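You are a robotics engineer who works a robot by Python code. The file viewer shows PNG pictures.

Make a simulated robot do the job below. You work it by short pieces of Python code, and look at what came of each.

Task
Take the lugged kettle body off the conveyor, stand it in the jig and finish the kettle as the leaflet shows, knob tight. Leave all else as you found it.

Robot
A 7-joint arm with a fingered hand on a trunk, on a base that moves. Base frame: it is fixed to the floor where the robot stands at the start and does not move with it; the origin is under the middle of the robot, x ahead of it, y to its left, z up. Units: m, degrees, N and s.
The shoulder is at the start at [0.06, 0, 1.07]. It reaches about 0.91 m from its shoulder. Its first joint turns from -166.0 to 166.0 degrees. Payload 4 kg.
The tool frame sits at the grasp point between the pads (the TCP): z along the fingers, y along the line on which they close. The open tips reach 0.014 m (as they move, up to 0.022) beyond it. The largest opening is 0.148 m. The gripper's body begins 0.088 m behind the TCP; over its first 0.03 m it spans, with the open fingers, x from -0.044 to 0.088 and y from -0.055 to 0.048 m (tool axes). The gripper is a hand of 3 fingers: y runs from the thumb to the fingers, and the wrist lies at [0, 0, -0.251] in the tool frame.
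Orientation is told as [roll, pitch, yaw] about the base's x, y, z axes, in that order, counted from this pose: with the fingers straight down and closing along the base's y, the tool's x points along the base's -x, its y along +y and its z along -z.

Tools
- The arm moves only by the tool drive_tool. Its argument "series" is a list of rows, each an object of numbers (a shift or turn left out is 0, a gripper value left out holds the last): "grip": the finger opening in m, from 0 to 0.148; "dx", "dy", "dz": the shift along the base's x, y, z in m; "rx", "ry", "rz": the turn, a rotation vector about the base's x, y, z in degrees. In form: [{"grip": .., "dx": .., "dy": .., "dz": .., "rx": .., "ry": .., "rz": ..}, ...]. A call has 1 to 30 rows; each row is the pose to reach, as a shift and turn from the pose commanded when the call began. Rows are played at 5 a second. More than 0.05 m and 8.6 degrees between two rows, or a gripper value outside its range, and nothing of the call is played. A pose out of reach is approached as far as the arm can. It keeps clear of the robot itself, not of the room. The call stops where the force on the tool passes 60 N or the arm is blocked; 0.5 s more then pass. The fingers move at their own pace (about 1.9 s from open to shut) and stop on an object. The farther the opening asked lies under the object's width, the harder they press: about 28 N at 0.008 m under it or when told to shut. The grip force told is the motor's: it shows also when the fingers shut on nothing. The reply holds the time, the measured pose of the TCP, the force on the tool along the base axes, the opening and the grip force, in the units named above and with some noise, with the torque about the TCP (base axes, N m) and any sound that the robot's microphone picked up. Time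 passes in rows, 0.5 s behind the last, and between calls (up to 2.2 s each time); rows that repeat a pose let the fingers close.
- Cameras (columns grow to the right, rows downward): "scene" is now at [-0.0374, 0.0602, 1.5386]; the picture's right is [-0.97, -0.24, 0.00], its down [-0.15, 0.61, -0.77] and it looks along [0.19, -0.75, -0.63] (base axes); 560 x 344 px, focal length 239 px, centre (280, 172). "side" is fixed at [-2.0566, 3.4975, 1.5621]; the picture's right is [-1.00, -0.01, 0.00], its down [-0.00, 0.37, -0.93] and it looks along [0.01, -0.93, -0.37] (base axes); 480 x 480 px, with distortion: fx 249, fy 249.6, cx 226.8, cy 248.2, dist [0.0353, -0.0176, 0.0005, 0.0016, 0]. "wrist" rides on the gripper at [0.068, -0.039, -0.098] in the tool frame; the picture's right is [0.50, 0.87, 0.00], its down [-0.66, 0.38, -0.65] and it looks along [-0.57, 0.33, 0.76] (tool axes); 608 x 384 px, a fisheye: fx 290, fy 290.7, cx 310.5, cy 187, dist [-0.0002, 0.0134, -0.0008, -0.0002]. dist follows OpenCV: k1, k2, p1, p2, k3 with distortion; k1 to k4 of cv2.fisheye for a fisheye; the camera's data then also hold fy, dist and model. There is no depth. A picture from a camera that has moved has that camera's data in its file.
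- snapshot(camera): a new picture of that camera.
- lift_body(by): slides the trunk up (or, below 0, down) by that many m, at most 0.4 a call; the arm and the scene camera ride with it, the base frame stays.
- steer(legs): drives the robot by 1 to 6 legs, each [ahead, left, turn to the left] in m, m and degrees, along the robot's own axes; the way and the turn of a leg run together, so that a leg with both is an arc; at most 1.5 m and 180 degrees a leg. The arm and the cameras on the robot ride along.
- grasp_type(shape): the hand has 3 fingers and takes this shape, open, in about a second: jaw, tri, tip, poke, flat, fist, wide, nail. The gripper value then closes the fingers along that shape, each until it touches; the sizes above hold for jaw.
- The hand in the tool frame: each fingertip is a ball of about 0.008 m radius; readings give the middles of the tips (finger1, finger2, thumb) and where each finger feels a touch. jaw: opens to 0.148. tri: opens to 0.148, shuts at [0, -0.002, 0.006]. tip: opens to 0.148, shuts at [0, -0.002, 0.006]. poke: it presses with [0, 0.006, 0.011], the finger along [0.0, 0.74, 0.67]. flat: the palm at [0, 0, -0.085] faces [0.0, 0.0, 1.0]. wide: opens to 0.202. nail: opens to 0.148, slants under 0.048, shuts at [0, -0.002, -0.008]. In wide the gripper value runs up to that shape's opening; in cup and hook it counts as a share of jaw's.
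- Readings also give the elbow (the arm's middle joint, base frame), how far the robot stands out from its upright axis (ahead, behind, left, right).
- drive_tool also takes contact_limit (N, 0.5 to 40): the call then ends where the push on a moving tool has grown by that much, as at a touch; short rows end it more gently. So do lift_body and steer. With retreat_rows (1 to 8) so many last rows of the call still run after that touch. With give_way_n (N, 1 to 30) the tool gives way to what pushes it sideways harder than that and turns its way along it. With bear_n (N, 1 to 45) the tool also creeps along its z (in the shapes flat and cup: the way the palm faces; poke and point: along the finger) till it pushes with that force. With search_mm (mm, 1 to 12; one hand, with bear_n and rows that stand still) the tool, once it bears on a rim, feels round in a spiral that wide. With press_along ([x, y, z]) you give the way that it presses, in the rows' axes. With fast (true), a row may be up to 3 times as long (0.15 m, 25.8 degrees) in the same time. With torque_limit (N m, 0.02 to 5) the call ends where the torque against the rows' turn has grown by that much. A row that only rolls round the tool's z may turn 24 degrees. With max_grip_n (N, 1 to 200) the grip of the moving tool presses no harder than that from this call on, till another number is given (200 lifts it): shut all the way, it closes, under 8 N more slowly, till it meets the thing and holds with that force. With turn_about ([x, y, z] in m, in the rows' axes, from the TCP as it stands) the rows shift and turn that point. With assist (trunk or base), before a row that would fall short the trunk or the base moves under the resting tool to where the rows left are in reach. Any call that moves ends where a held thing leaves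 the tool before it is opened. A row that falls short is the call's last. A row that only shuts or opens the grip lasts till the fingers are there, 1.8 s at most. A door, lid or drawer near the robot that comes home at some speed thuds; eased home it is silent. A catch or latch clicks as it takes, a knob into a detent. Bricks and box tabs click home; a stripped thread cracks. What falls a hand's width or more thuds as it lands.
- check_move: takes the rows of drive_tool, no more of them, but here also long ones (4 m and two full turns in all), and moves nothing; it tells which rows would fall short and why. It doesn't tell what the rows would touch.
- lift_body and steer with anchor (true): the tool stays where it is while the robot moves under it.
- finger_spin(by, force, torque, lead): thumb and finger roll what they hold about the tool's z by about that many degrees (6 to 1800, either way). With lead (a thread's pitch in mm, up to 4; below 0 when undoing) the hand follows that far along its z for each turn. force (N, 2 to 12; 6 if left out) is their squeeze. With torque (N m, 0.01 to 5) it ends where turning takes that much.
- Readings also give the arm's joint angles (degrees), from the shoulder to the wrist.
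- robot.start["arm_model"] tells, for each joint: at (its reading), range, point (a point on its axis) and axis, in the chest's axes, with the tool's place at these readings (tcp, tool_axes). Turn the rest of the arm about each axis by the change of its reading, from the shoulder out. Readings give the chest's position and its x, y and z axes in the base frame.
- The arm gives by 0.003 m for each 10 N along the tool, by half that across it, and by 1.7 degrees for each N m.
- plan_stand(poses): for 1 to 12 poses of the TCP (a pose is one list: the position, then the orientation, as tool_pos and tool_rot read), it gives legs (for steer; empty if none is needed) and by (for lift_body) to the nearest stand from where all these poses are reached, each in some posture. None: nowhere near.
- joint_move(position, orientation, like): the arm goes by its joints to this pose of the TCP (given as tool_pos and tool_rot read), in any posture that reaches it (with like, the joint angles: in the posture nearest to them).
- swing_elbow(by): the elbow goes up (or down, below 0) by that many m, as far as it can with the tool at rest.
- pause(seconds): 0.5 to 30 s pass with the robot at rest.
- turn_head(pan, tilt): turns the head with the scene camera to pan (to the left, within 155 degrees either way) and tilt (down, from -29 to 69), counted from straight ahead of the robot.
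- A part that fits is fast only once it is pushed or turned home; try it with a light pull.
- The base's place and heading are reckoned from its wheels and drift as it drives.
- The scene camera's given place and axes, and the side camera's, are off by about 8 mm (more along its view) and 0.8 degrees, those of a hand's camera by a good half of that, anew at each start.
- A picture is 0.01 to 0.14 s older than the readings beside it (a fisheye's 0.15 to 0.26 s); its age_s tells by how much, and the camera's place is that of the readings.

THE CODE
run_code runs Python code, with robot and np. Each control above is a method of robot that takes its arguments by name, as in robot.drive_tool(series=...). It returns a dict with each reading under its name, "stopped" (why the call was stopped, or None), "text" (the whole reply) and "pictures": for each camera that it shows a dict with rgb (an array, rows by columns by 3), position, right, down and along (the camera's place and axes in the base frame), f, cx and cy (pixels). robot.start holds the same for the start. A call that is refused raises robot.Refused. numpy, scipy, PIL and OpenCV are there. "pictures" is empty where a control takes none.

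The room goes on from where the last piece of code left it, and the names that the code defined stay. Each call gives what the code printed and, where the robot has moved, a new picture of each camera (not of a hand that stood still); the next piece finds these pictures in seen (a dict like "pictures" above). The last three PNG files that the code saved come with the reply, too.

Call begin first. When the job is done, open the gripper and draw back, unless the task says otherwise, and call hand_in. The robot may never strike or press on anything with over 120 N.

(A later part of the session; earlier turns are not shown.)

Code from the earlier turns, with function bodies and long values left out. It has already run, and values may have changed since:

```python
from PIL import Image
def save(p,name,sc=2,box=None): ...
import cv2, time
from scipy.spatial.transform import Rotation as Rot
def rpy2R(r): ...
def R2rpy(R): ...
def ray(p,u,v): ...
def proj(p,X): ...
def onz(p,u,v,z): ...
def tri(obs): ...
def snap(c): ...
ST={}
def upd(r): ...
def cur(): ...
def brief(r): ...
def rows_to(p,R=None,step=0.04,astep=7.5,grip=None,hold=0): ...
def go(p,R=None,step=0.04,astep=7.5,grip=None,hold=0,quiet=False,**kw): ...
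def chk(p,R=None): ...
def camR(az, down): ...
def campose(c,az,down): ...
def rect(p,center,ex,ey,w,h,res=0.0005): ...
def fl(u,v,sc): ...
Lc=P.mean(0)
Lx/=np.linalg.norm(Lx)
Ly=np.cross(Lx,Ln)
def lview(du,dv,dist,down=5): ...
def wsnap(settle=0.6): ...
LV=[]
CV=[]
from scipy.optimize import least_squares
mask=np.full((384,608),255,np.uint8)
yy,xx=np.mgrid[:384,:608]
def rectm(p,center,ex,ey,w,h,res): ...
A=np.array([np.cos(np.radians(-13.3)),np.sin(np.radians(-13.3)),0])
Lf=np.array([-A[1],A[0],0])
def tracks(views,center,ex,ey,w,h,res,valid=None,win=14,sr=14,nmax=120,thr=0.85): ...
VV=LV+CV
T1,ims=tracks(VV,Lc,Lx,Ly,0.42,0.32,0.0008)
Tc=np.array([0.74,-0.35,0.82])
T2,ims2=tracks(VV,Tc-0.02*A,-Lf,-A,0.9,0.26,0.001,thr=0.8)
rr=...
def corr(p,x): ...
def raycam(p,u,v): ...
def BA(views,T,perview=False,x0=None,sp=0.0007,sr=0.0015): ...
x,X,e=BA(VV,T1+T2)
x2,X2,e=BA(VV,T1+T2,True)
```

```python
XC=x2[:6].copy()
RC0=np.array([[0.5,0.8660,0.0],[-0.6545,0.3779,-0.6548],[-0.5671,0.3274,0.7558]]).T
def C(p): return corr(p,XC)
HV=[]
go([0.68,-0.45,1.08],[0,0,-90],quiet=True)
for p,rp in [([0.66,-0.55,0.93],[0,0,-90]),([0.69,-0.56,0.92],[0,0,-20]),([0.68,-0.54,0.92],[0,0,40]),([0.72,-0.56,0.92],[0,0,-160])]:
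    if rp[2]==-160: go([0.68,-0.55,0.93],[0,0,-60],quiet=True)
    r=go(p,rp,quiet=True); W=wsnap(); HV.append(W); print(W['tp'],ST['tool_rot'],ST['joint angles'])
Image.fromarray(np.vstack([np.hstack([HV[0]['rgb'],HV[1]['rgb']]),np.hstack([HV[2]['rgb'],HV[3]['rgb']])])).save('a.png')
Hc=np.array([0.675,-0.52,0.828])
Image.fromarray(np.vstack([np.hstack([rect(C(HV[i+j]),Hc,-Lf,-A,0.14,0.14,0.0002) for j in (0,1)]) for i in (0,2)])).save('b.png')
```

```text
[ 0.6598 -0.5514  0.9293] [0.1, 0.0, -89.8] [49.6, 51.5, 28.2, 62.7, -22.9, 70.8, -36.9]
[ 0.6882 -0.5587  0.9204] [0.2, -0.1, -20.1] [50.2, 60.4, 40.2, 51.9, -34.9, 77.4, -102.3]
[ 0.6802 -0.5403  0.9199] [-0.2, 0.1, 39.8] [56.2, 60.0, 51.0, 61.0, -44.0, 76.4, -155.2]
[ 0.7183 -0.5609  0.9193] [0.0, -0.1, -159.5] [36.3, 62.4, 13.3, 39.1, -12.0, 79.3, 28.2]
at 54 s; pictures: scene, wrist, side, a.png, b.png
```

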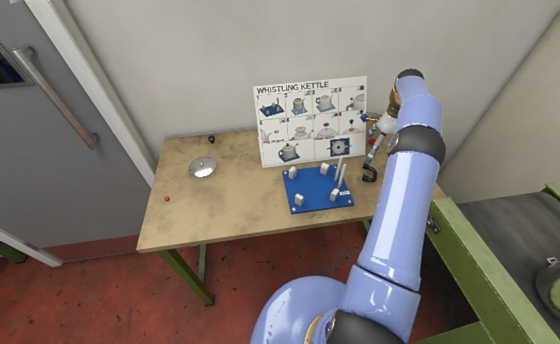

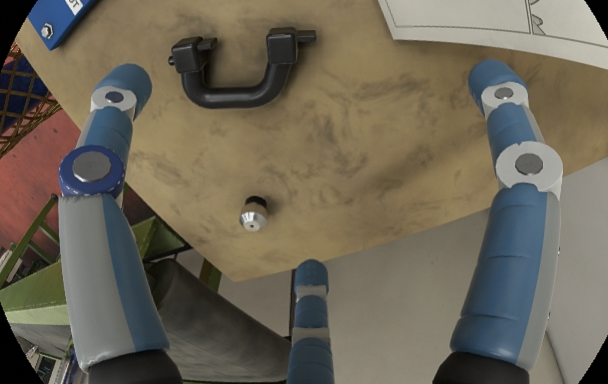

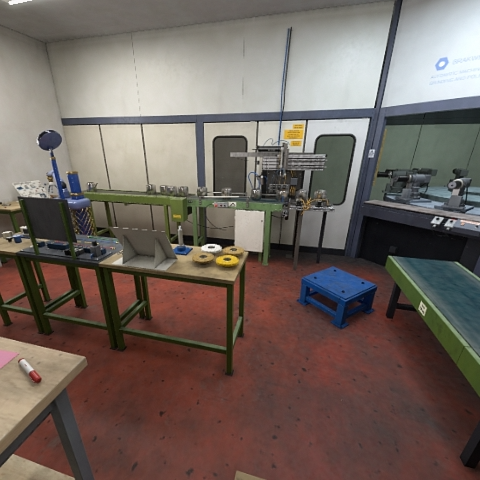

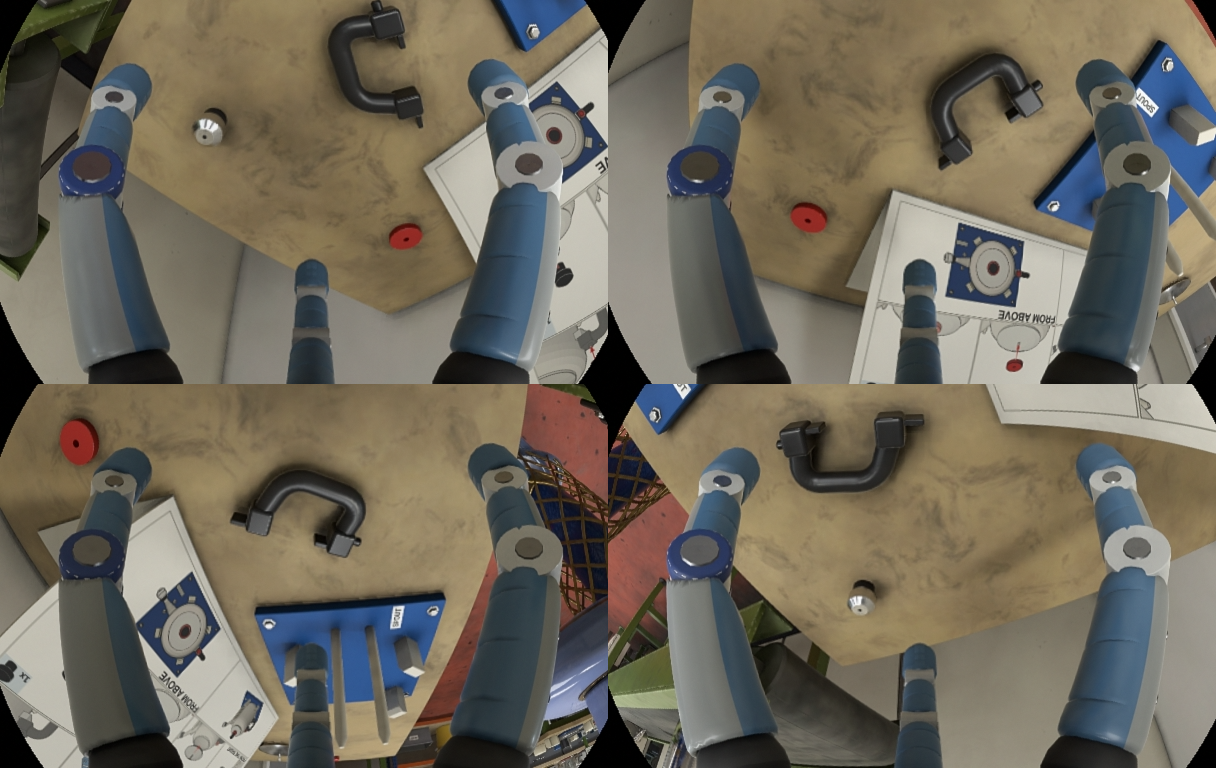

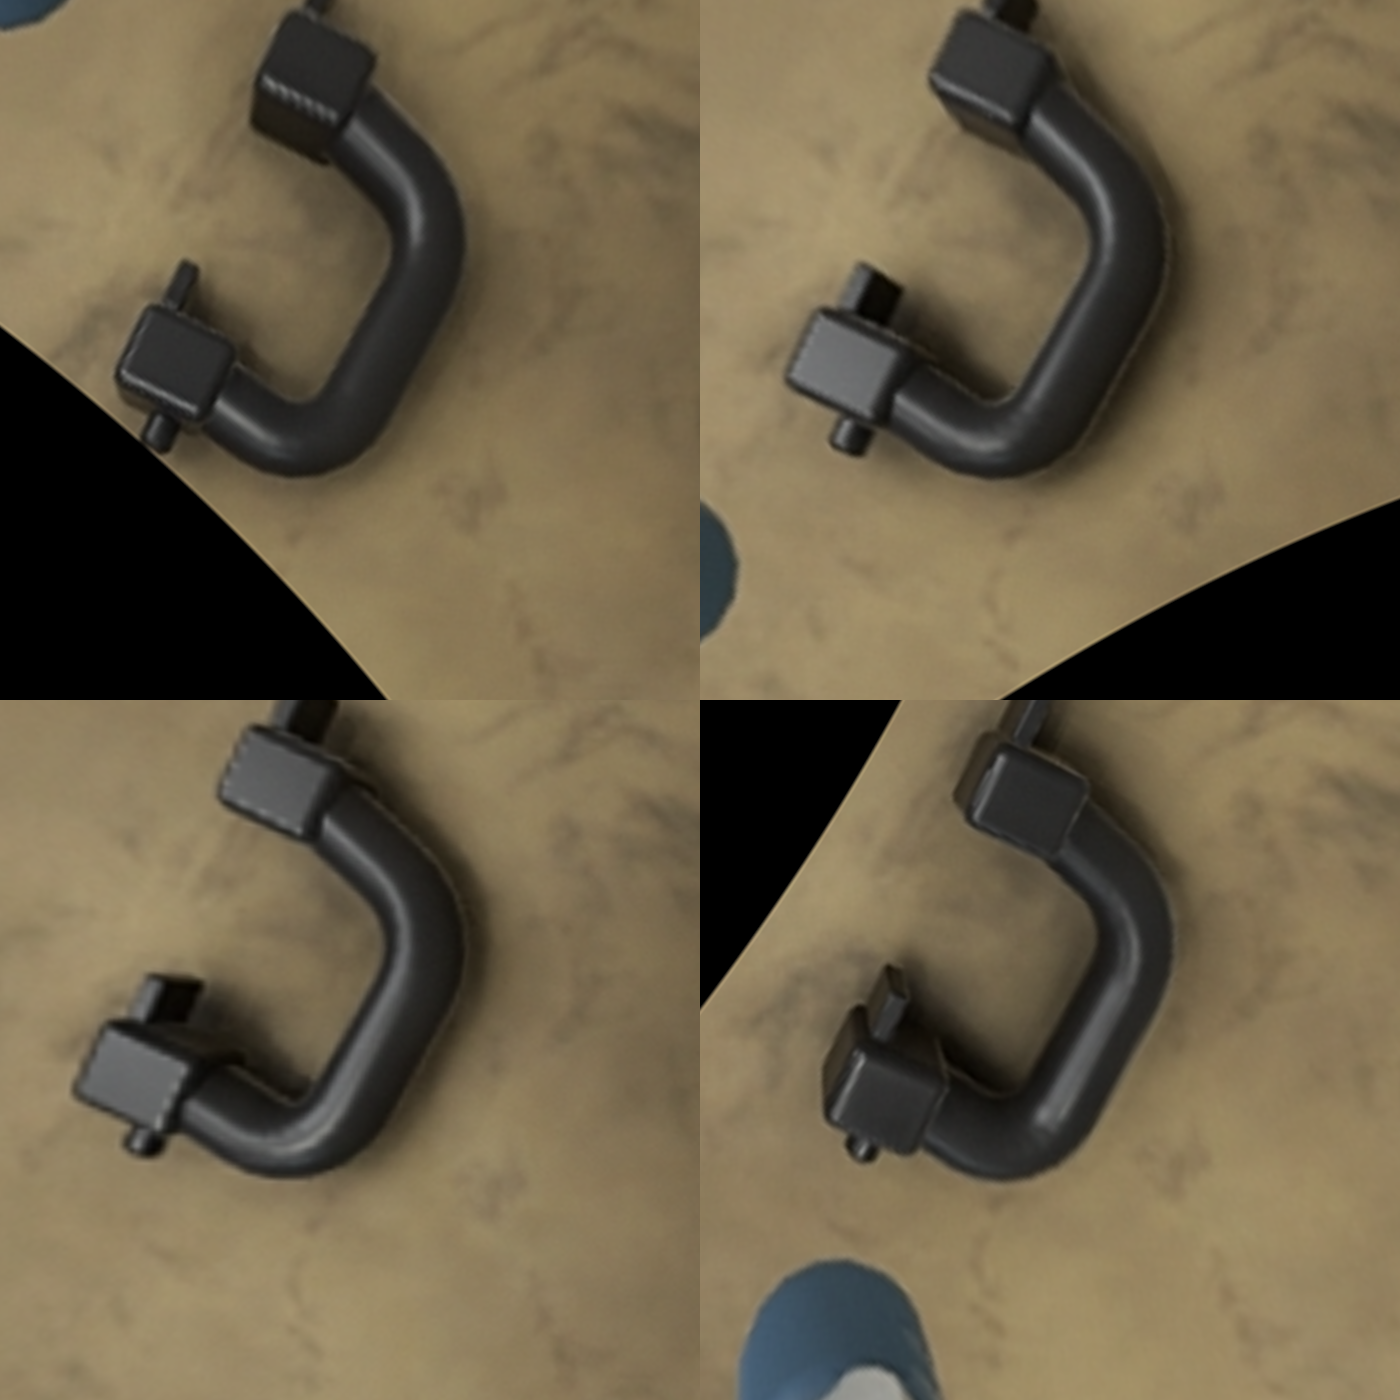

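```python
go([0.66,-0.54,0.96],[0,0,-160],quiet=True)
go([0.58,-0.52,1.12],[0,0,-160])
V2=[C(v) for v in HV+CV[1:]]
T3,ims=tracks(V2,[0.68,-0.56,0.828],-Lf,-A,0.32,0.40,0.0007,thr=0.75,sr=8,win=16,nmax=200)
# keep table-texture tracks only
VA=LV+CV+HV
idx=[8,9,10,11,4,5,6,7]
T3m=[[(idx[o[0]],o[1],o[2]) for o in t] for t in T3]
T4,_=tracks([C(v) for v in VA],Lc,Lx,Ly,0.42,0.32,0.0008)
x3,X3,e=BA(VA,T4+T3m,True);print(len(T3),len(T4),x3[:3],np.degrees(x3[3:6]),np.median(e),np.percentile(e,90));print(x3[6:].reshape(-1,6)*[1e3,1e3,1e3,57.3,57.3,57.3])
print(np.round(np.percentile(X3[len(T4):,2],[10,25,50,75,90]),4))
for k,v in enumerate(VA):
    q=corr(v,x3[:6]+x3[6+6*k:12+6*k]); print(v['tR'].T@(q['position']-v['tp']), v['tR'].T@(C(v)['position']-v['tp']))
```

```text
t 56.1 pos [0.5802, -0.5215, 1.1205] rot [0.0, 0.2, -159.9] F [0.2, -0.6, 0.2] M [-0.01, 0.02, 0.02] gap 0.1479 gf 0.1 stop None
   >> joints allow a turn about the tool's z of: [160.0, -210.0]
81 220 [0.0017 0.0012 0.0058] [ 0.0209 -0.6107  0.3883] 0.11473175939835337 0.8520182974622318
[[-0.1494  0.3428  0.75   -0.0214 -0.0046  0.0447]
 [-0.2179  0.2392 -0.4922 -0.0139 -0.0383  0.002 ]
 [-0.0661 -0.0094 -0.3486  0.009  -0.0318  0.0062]
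 [-1.4291  0.5774 -0.4097  0.0207 -0.0849  0.0862]
 [ 0.7061 -0.357   0.829   0.0288 -0.0138  0.0428]
 [ 0.2924  0.3116 -0.1164  0.1941  0.1696 -0.1287]
 [-0.1045 -0.6354 -0.1653 -0.0576 -0.041  -0.0258]
 [ 0.5229  0.1494 -0.0563 -0.0232  0.025   0.0048]
 [ 0.3297  0.5525 -0.0151 -0.0117  0.0359 -0.0328]
 [ 0.1226 -0.241   0.9501 -0.0691  0.0003  0.0316]
 [-0.0886 -0.3578 -0.5075  0.0666  0.0645 -0.1097]
 [-1.1073 -1.0402  0.7198  0.0093  0.0059  0.0022]]
[0.8205 0.8213 0.8273 0.831  0.8356]
[ 0.0645 -0.0365 -0.0953] [ 0.0655 -0.0363 -0.0948]
[ 0.0644 -0.036  -0.0937] [ 0.0646 -0.0353 -0.0923]
[ 0.065  -0.0365 -0.0935] [ 0.0651 -0.0359 -0.0924]
[ 0.0656 -0.0355 -0.0943] [ 0.0667 -0.0339 -0.0928]
[ 0.0642 -0.0346 -0.0942] [ 0.0644 -0.0349 -0.0943]
[ 0.0626 -0.0362 -0.0952] [ 0.0629 -0.0362 -0.0941]
[ 0.064  -0.0348 -0.0941] [ 0.0639 -0.034  -0.0935]
[ 0.0638 -0.0359 -0.093 ] [ 0.0639 -0.036  -0.092 ]
[ 0.0651 -0.0354 -0.0936] [ 0.0656 -0.0355 -0.0924]
[ 0.0639 -0.0353 -0.0939] [ 0.0645 -0.0353 -0.094 ]
[ 0.064  -0.0363 -0.0932] [ 0.0638 -0.0355 -0.0922]
[ 0.0653 -0.0362 -0.0937] [ 0.0659 -0.0347 -0.0941]
at 56 s; pictures: scene, wrist, side
```

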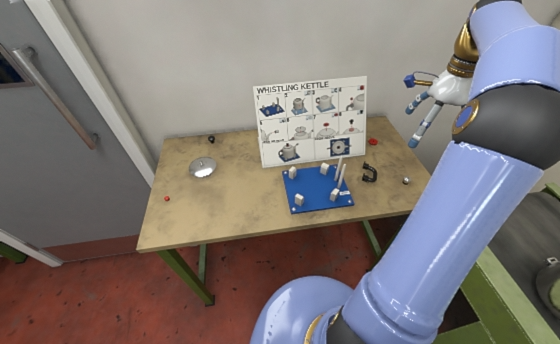

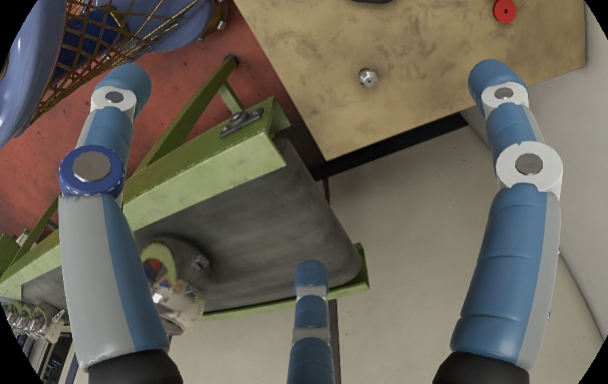

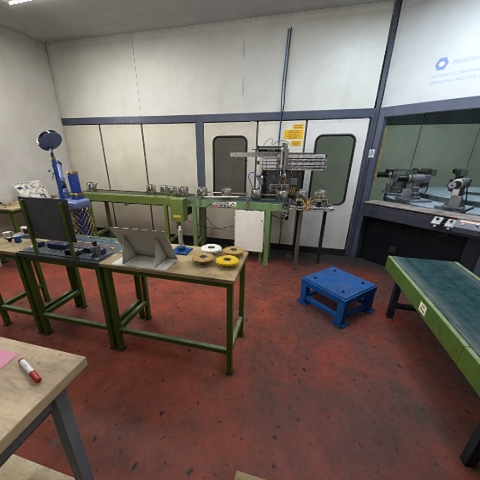

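```python
XC=x3[:6].copy()
CAMT=np.mean([v['tR'].T@(corr(v,XC)['position']-v['tp']) for v in VA],0)
RCT=Rot.from_matrix([v['tR'].T@np.stack([corr(v,XC)[k] for k in('right','down','along')],1) for v in VA]).mean().as_matrix()
print(CAMT,RCT)
def C(p):
    q=corr(p,XC)
    if 'tp' in p:
        M=np.stack([q[k] for k in('right','down','along')],1)
        Rt=Rot.from_matrix([M@RCT.T,M@RCT.T,p['tR']]).mean().as_matrix()
        tp=0.5*(p['tp']+q['position']-Rt@CAMT)
        q['tp']=tp;q['tR']=Rt;q['position']=tp+Rt@CAMT;q['right'],q['down'],q['along']=(Rt@RCT).T
    return q
def toolcam(p):
    q=dict(p);q['position']=CAMT;q['right'],q['down'],q['along']=RCT.T;return q
def draw(p,name,pts=(),lines=(),box=None,sc=3,gamma=1.0,ret=False,grid=False):
    im=np.asarray(p['rgb']).astype('uint8')
    if gamma!=1: im=(255*(im/255.)**gamma).astype('uint8')
    if box is None: box=(0,0,im.shape[1],im.shape[0])
    box=[int(b) for b in box]
    im=np.array(Image.fromarray(im).crop(box).resize((int((box[2]-box[0])*sc),int((box[3]-box[1])*sc)),Image.BICUBIC))
    def f(X): return (proj(p,X)+0.5-np.array(box[:2]))*sc-0.5
    cols=[(0,255,0),(255,0,255),(0,255,255),(255,255,0),(255,128,0)]
    for i,L in enumerate(lines): cv2.polylines(im,[np.round(f(np.array(L))*16).astype('int32')],False,cols[i%5],1,cv2.LINE_AA,4)
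    for X in pts:
        u,v=f(X)[0]; cv2.drawMarker(im,(int(round(u)),int(round(v))),(0,255,0),cv2.MARKER_CROSS,9,1)
    if grid:
        for u in range((box[0]//10+1)*10,box[2],10):
            xx=int((u+0.5-box[0])*sc);cv2.line(im,(xx,0),(xx,8),(255,255,0),1)
            if u%20==0: cv2.putText(im,str(u),(xx-14,22),0,0.45,(255,255,0),1)
        for v in range((box[1]//10+1)*10,box[3],10):
            yy=int((v+0.5-box[1])*sc);cv2.line(im,(0,yy),(8,yy),(255,255,0),1)
            if v%20==0: cv2.putText(im,str(v),(10,yy+5),0,0.45,(255,255,0),1)
    if ret: return im
    Image.fromarray(im).save(name)
def circ(c,r,n=(0,0,1),k=48):
    n=np.array(n,float);n/=np.linalg.norm(n);a=np.cross(n,[1,0,0] if abs(n[0])<0.9 else [0,1,0]);a/=np.linalg.norm(a);b=np.cross(n,a)
    t=np.linspace(0,2*np.pi,k+1)[:,None];return np.array(c)+r*(np.cos(t)*a+np.sin(t)*b)
tc=toolcam(HV[0]);ft=np.array(ST['fingertips'])
draw(tc,'a.png',ft,[circ(t,0.008,t-CAMT) for t in ft],sc=2.5)
Jc=np.array([0.707,-0.294,0.834])
JV=[C(v) for v in CV[2:]]
Image.fromarray(np.hstack([rect(v,Jc,-Lf,-A,0.26,0.24,0.0004) for v in JV[:2]])).save('b.png')
draw(JV[2],'c.png',box=(230,20,440,280),sc=5,grid=True)
```

```text
[ 0.0644 -0.0357 -0.0941] [[ 0.4904 -0.6585 -0.5708]
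 [ 0.8715  0.3729  0.3185]
 [ 0.0031 -0.6537  0.7568]]
at 56 s; pictures: a.png, b.png, c.png
```

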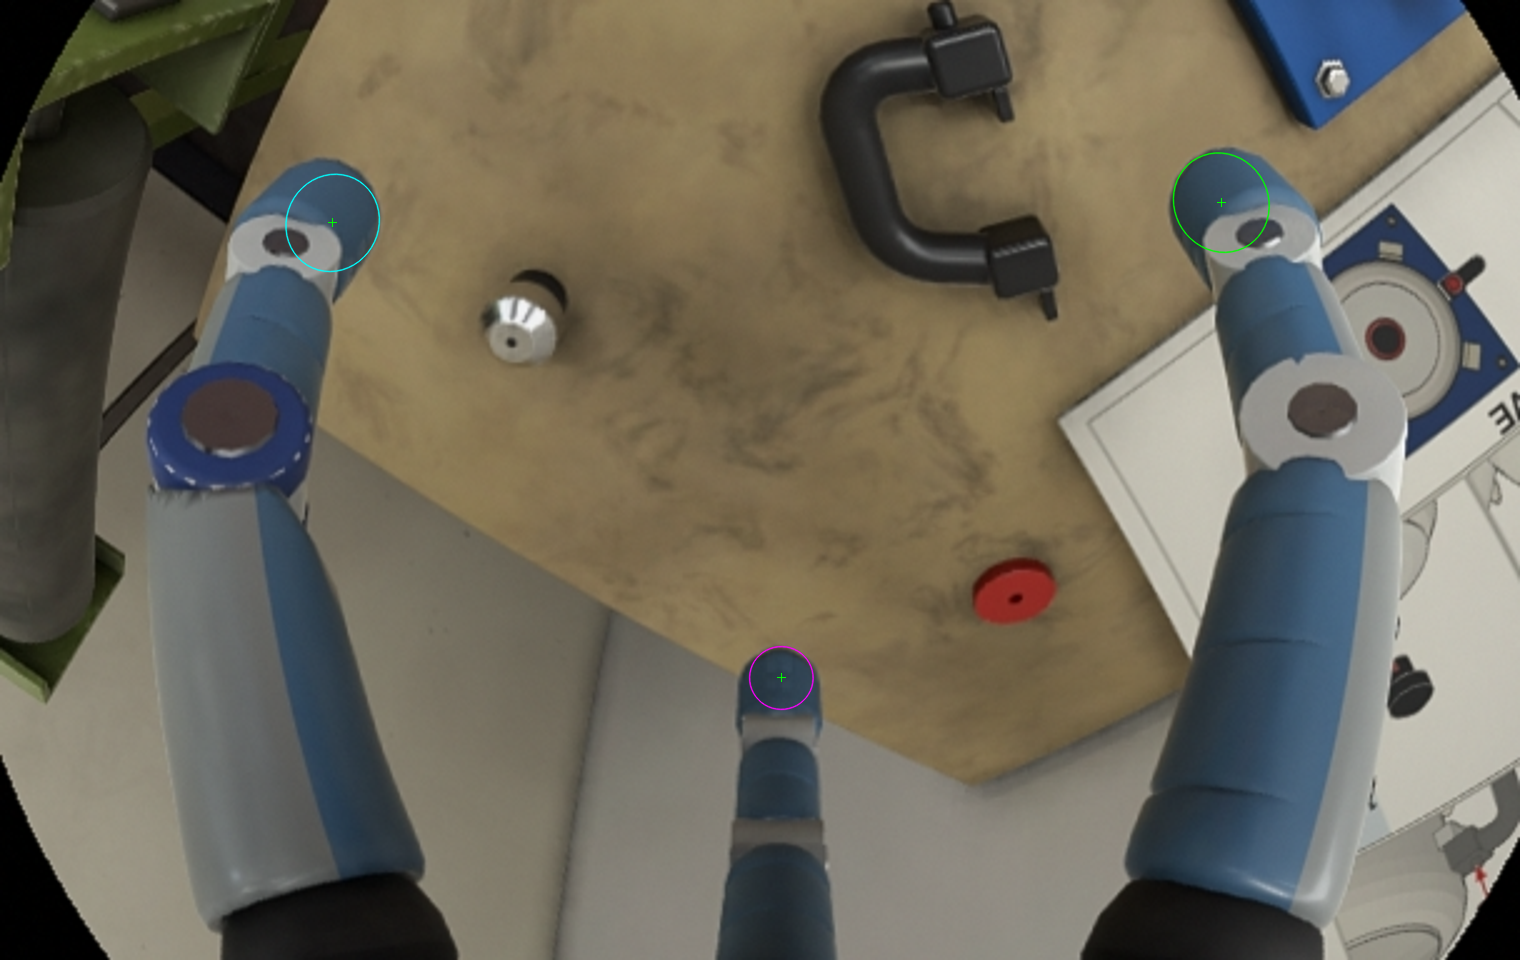

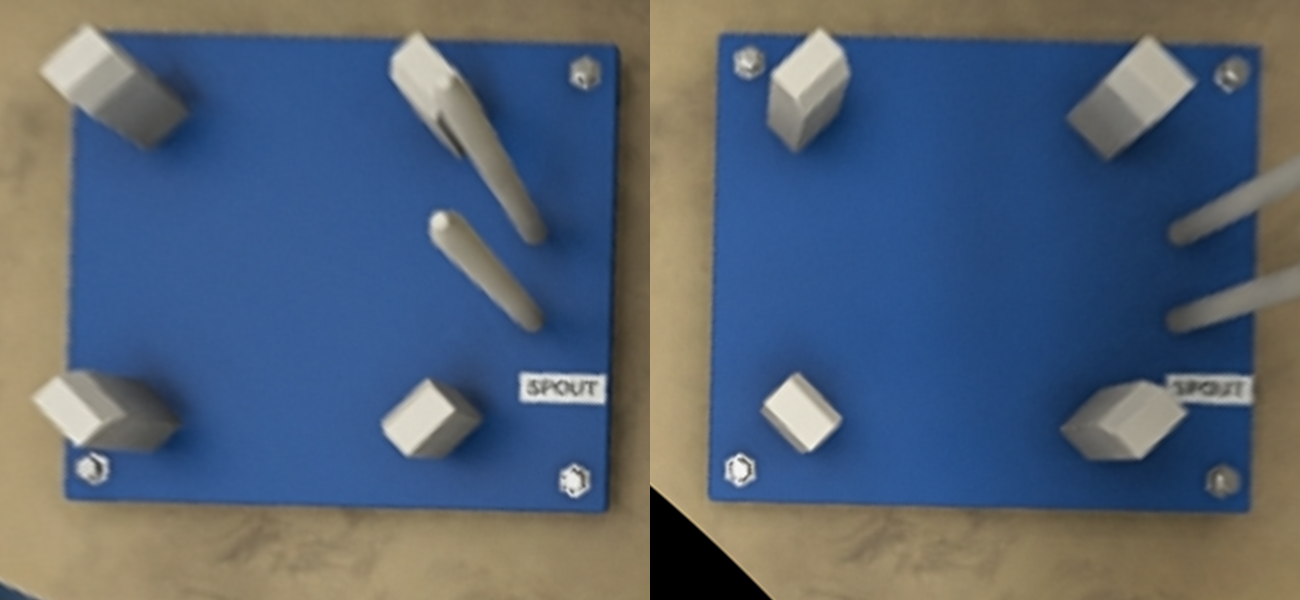

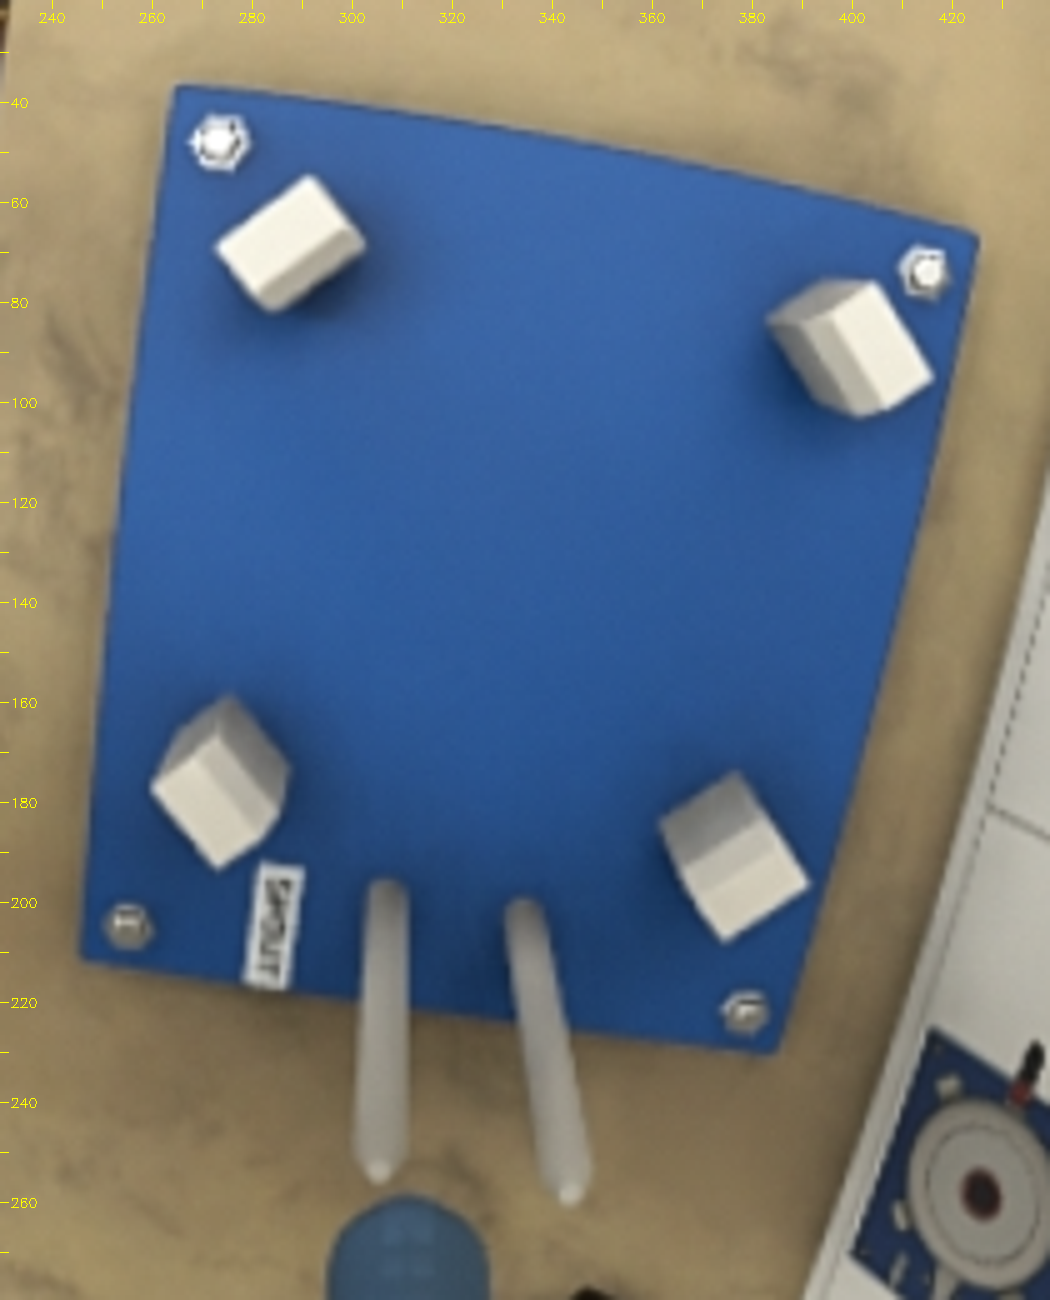

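```python
def unrect(p,center,ex,ey,w,h,res,a,b):
    X=np.array(center)+(a*res-w/2)*np.array(ex)+(b*res-h/2)*np.array(ey); return (p,*proj(p,X)[0])
def U0(a,b): return unrect(JV[0],Jc,-Lf,-A,0.26,0.24,0.0004,a,b)
def U1(a,b): return unrect(JV[1],Jc,-Lf,-A,0.26,0.24,0.0004,a-650,b)
def U2(a,b): return (JV[2],a/5+230-0.5,b/5+20-0.5)
pts={}
for nm,ob in dict(TL=[U1(719,33),U2(980,234)],TR=[U0(614,44),U1(1262,45),U2(777,1053)],BR=[U0(604,510),U1(1250,512),U2(80,960)],BL=[U0(65,497),U1(709,498),U2(175,85)],
  boltTR=[U0(585,73),U1(1232,74),U2(745,1012)],boltBR=[U0(574,481),U1(1222,481),U2(128,926)],boltBL=[U0(92,468),U1(740,470),U2(219,142)],
  postN=[U0(441,221),U2(379,1172)],postF=[U0(446,82),U2(570,1194)],
  bTL=[U0(72,58),U1(806,59),U2(884,339)],bTR=[U0(418,68),U1(1160,72),U2(757,896)],bBR=[U0(414,415),U1(1157,420),U2(199,818)],bBL=[U0(68,411),U1(799,414),U2(282,235)]).items():
    X,e=tri(ob);pts[nm]=X;print(nm,X,e)
Jx=(pts['TR']-pts['TL']+pts['BR']-pts['BL']);print(np.degrees(np.arctan2(Jx[1],Jx[0])),np.linalg.norm(Jx)/2)
Jy=(pts['TR']-pts['BR']+pts['TL']-pts['BL']);print(np.degrees(np.arctan2(Jy[1],Jy[0])),np.linalg.norm(Jy)/2)
J0=np.mean([pts[k] for k in('bTL','bTR','bBR','bBL')],0);print(J0,[np.linalg.norm(pts[k]-J0) for k in('bTL','bTR','bBR','bBL')])
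pm=(pts['postN']+pts['postF'])/2-J0;print(pm,np.linalg.norm(pm[:2]),np.degrees(np.arctan2(pm[1],pm[0])),np.linalg.norm(pts['postN']-pts['postF']))
print('block inner base',[np.linalg.norm((onz(*U,0.832)-J0)[:2]) for U in (U0(170,131),U0(165,437),U1(1088,139),U1(1080,414),U2(697,798),U2(260,733))])
```

```text
TL [ 0.8368 -0.2192  0.8301] [0.2, 0.2]
TR [ 0.7808 -0.4301  0.8325] [0.1, 0.3, 0.3]
BR [ 0.599  -0.3828  0.8321] [0.6, 0.2, 0.3]
BL [ 0.6543 -0.1721  0.8311] [0.4, 0.0, 0.5]
boltTR [ 0.772  -0.416   0.8324] [0.2, 0.1, 0.1]
boltBR [ 0.6136 -0.374   0.8329] [0.1, 0.1, 0.2]
boltBL [ 0.6627 -0.187   0.8331] [0.4, 0.3, 0.3]
postN [ 0.6806 -0.3727  0.9512] [0.1, 0.1]
postF [ 0.7146 -0.3818  0.9506] [0.1, 0.1]
bTL [ 0.7975 -0.2418  0.8721] [0.1, 0.5, 0.6]
bTR [ 0.7644 -0.3605  0.8755] [0.4, 0.8, 1.1]
bBR [ 0.6462 -0.3308  0.8762] [1.2, 0.3, 1.3]
bBL [ 0.6773 -0.2114  0.8712] [0.2, 0.1, 0.1]
-104.79299685042086 0.2180044667094481
-14.510869733720211 0.18813788806111154
[ 0.7214 -0.2861  0.8737] [np.float64(0.08815630926473146), np.float64(0.08598285294561718), np.float64(0.0874648879861423), np.float64(0.08682885985367432)]
[-0.0238 -0.0911  0.0772] 0.09418547629950479 -104.60751776943758 0.03513579536697474
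block inner base [np.float64(0.07689513136750148), np.float64(0.08614504388977207), np.float64(0.07796486903899358), np.float64(0.07888903568182809), np.float64(0.07793191778495105), np.float64(0.07799596613434726)]
at 56 s; pictures: none, as the robot has not moved
```

```python
JA=-14.65
A=np.array([np.cos(np.radians(JA)),np.sin(np.radians(JA)),0]);Lf=np.array([-A[1],A[0],0]);J0=np.array([0.7214,-0.2861,0.8315])
upd(robot.lift_body(by=0.06)); upd(robot.turn_head(pan=-65,tilt=45))
KV=[]
for p,rp in [([0.36,-0.66,1.12],[0,0,-195]),([0.24,-0.55,1.15],[0,0,-160])]:
    r=go(p,rp,quiet=True); W=wsnap(); KV.append(C(W)); print(W['tp'],ST['tool_rot'],ST['joint angles'])
draw(KV[0],'a.png',sc=2.5,grid=True);draw(KV[1],'b.png',sc=2.5,grid=True)
```

```text
[ 0.3603 -0.658   1.1202] [-0.4, -0.1, 165.2] [70.2, 38.0, 5.4, 58.5, -3.3, 83.9, 25.8]
[ 0.2391 -0.5504  1.1496] [-0.1, -0.1, -160.3] [88.6, 15.3, 10.3, 89.1, -3.0, 75.8, -21.3]
at 63 s; pictures: scene, wrist, side, a.png, b.png
```

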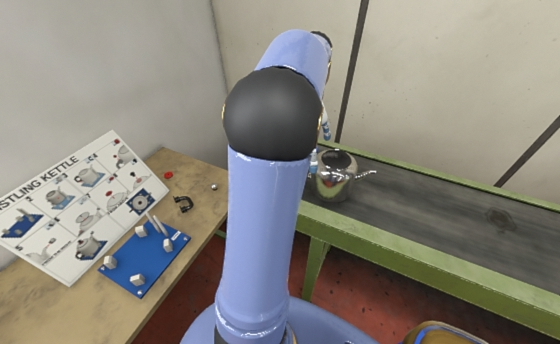

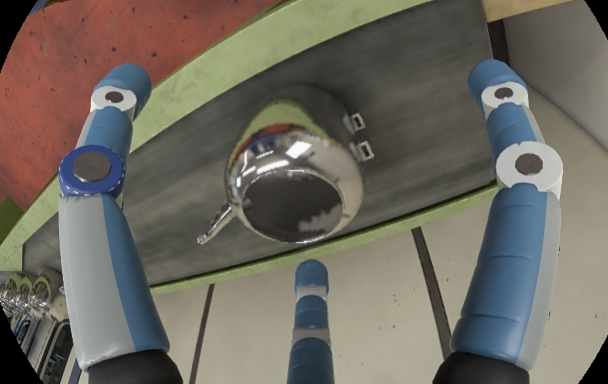

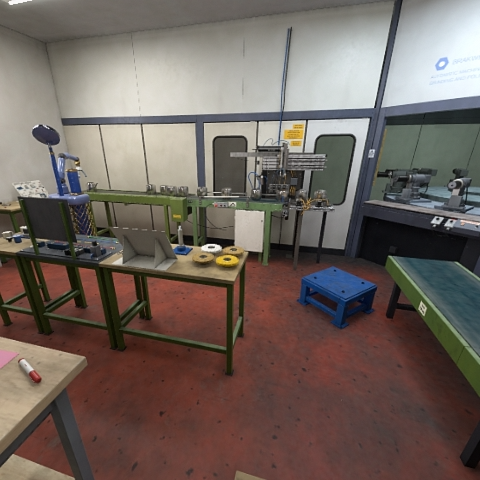

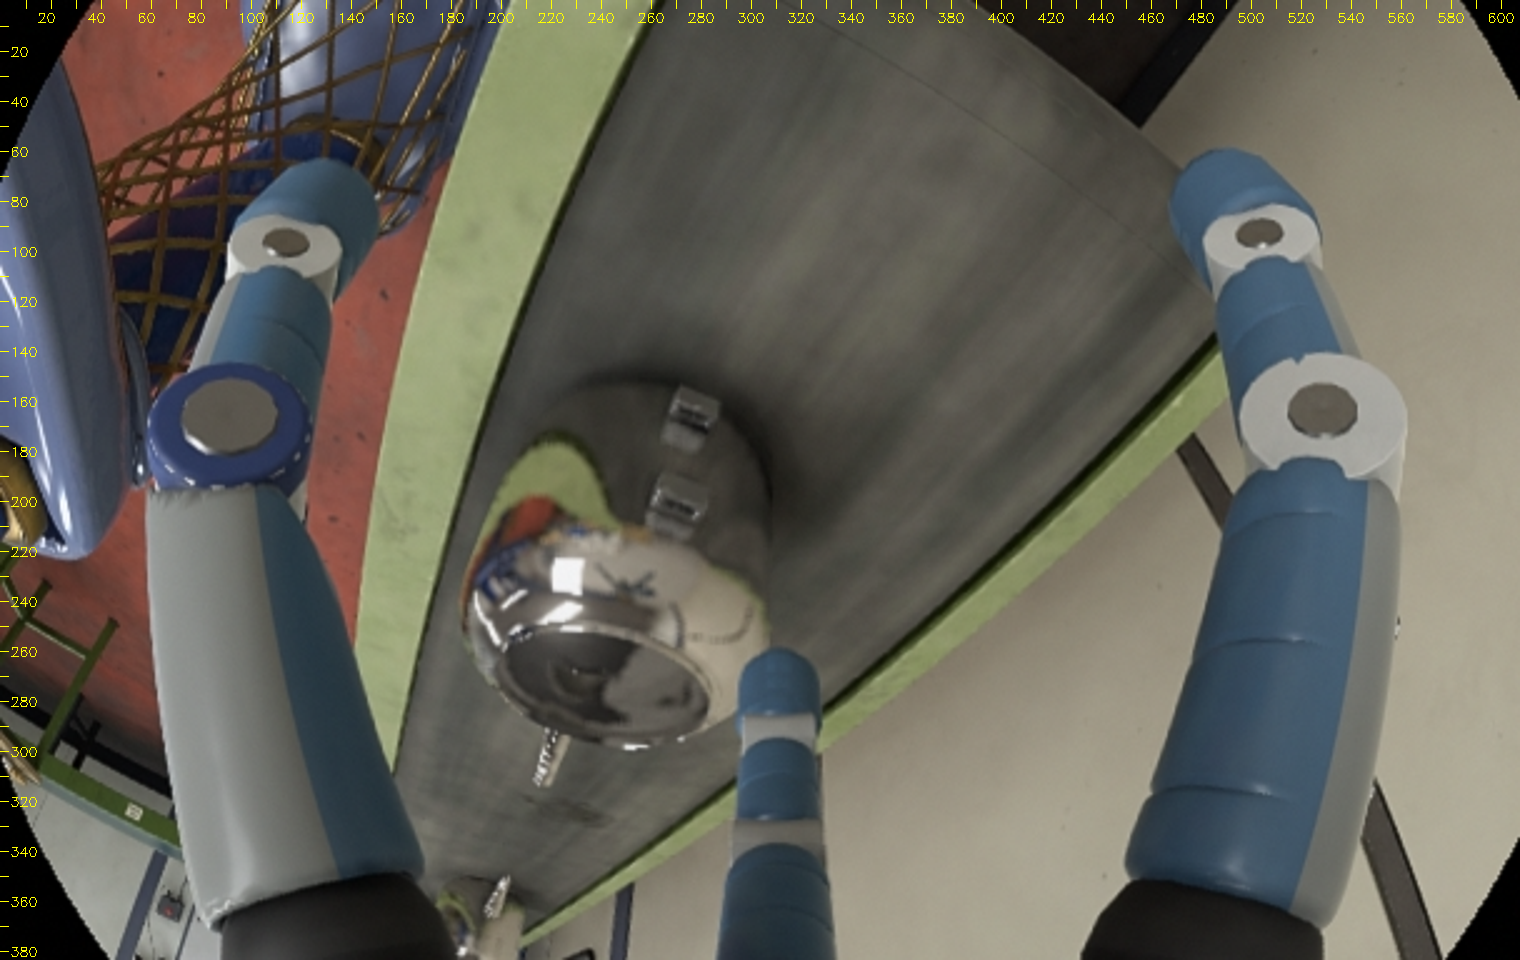

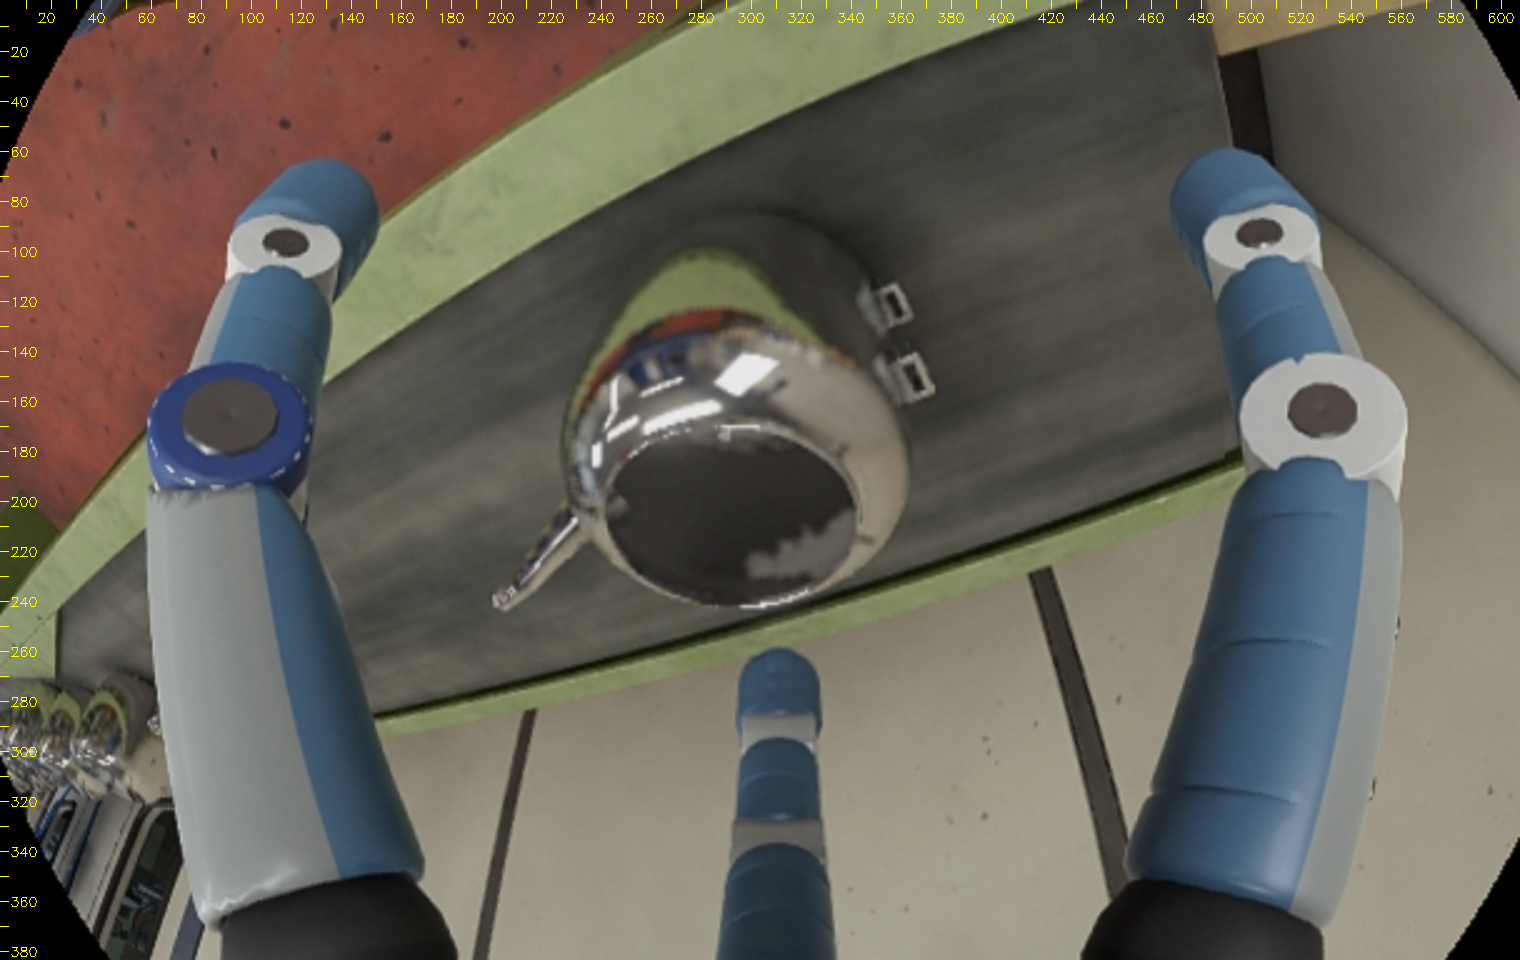

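```python
def px(p,a,b,sc=2.5,box=(0,0)): return (p,(a+0.5)/sc-0.5+box[0],(b+0.5)/sc-0.5+box[1])
def fitcirc(obs,x0,fixz=None,fixr=None):
    def res(x):
        z=x[2] if fixz is None else fixz; r=x[3] if fixr is None else fixr
        out=[]
        for p,u,v in obs:
            q=proj(p,circ([x[0],x[1],z],r,k=180)); a=q[:-1];d=q[1:]-a;t=np.clip(((np.array([u,v])-a)*d).sum(1)/(d*d).sum(1),0,1)
            e=np.array([u,v])-(a+t[:,None]*d);i=np.argmin((e*e).sum(1));out.append(np.cross(d[i],e[i])/np.linalg.norm(d[i]))
        return np.array(out)
    so=least_squares(res,x0,x_scale=0.001,diff_step=1e-5);return so.x,np.round(res(so.x),1)
print('lugU',tri([px(KV[0],678,511),px(KV[1],914,374)]))
print('lugL',tri([px(KV[0],692,414),px(KV[1],894,301)]))
print('spout',tri([px(KV[0],540,782),px(KV[1],498,603)]))
ob=[px(KV[0],*q) for q in[(506,660),(540,630),(600,626),(660,648),(709,705),(690,737),(630,745),(560,726),(520,695)]]+[px(KV[1],*q) for q in [(606,505),(635,452),(720,429),(810,452),(859,520),(835,575),(750,605),(660,580),(620,545)]]
kr,e=fitcirc(ob,[0.14,-0.68,1.02,0.048]);print(kr,e)
r=go([0.16,-0.64,1.12],[0,0,-250],quiet=True); KV.append(C(wsnap()))
draw(KV[2],'a.png',sc=2.5,grid=True,lines=[circ(kr[:3],kr[3])])
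```

```text
lugU (array([ 0.2241, -0.6504,  1.0037]), [1.2, 1.2])
lugL (array([ 0.2243, -0.6502,  0.9394]), [0.2, 0.2])
spout (array([ 0.0198, -0.6023,  1.0451]), [0.2, 0.2])
[ 0.1414 -0.6353  1.0453  0.049 ] [-0.8  0.9  1.2 -1.1 -2.2  1.7  1.  -0.4 -1.9  1.2  1.6 -0.8 -1.   0.7
  1.6  0.5 -1.5 -0.6]
at 67 s; pictures: scene, wrist, side, a.png
```

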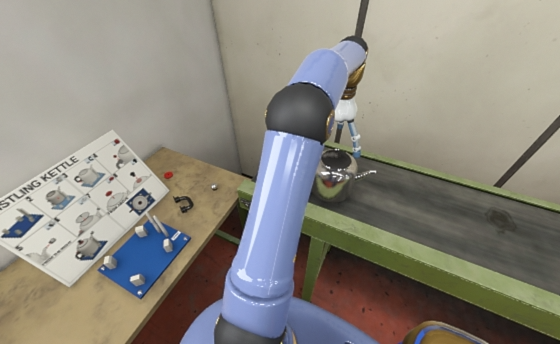

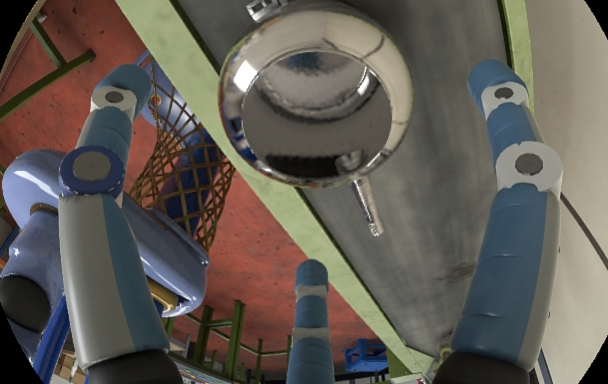

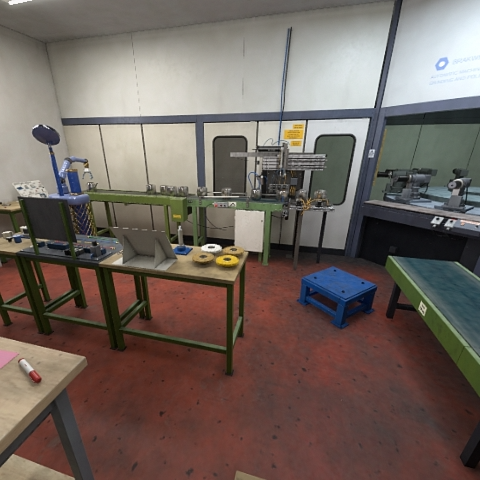

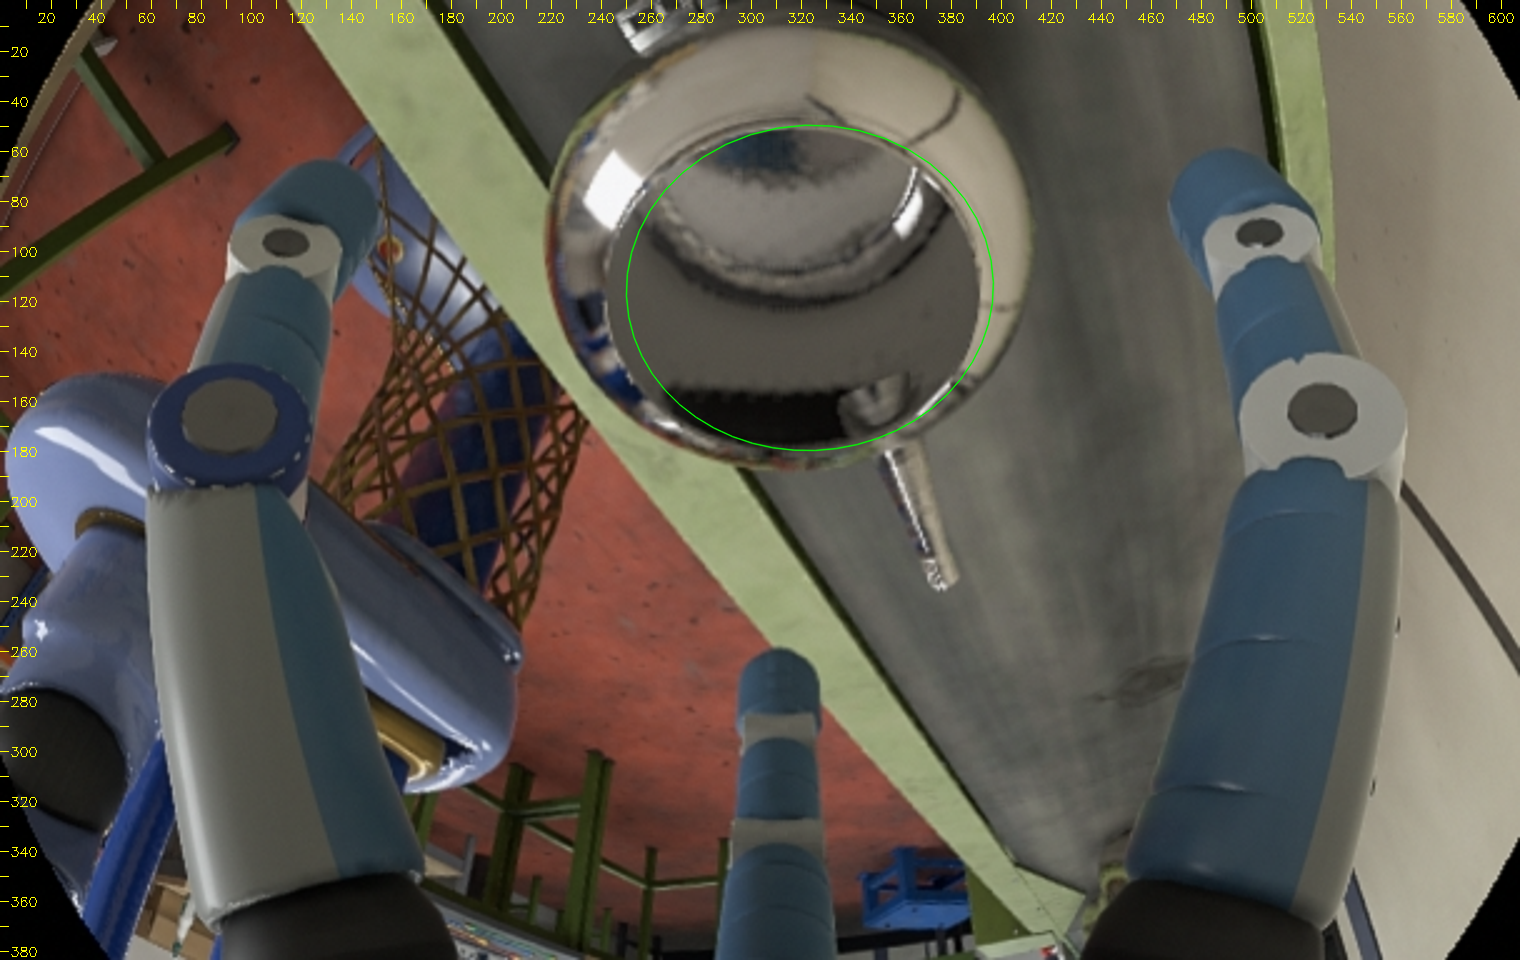

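```python
ob3=[px(KV[2],*q) for q in[(607,290),(640,200),(710,145),(800,126),(890,145),(955,205),(980,290),(955,375),(890,432),(790,454),(700,432),(635,375)]]
kr,e=fitcirc(ob+ob3,kr);print(kr,e)
print(fitcirc(ob3,kr,fixr=0.049))
print('spout',tri([px(KV[0],540,782),px(KV[1],498,603),px(KV[2],944,586)]))
ims=[draw(KV[i],'',sc=4,box=b,lines=[circ(kr[:3],kr[3])],ret=True) for i,b in enumerate([(150,140,350,330),(190,70,390,260)])]
Image.fromarray(np.hstack(ims)).save('a.png')
for v in KV: print(v['tp'],R2rpy(v['tR']),v['position'])
```

```text
[ 0.1445 -0.6332  1.0483  0.0486] [-2.8  0.7  2.   0.3 -0.5  1.9  0.3 -1.7 -3.8  1.3  1.3 -1.6 -2.3 -0.5
  1.   0.6 -1.2 -0.3  1.5  0.5 -0.2 -0.5  0.6 -0.4 -0.7  0.3  0.6  0.3
  0.6  0.7]
(array([ 0.1444, -0.6326,  1.048 ,  0.0486]), array([ 0.7, -0. , -0.4, -0.4,  0.9, -0.1, -0.5,  0.3,  0.3, -0.2, -0.2,
       -0.2]))
spout (array([ 0.0205, -0.6022,  1.0455]), [0.3, 0.2, 0.2])
[ 0.3603 -0.6582  1.1203] [ -0.3706  -0.1407 165.1827] [ 0.4318 -0.6408  1.2144]
[ 0.2393 -0.5495  1.1504] [  -0.0676   -0.1836 -160.2264] [ 0.2882 -0.4941  1.2443]
[ 0.1599 -0.6393  1.121 ] [  0.0536   0.0563 110.1896] [ 0.2157 -0.6874  1.2151]
at 67 s; pictures: a.png
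```

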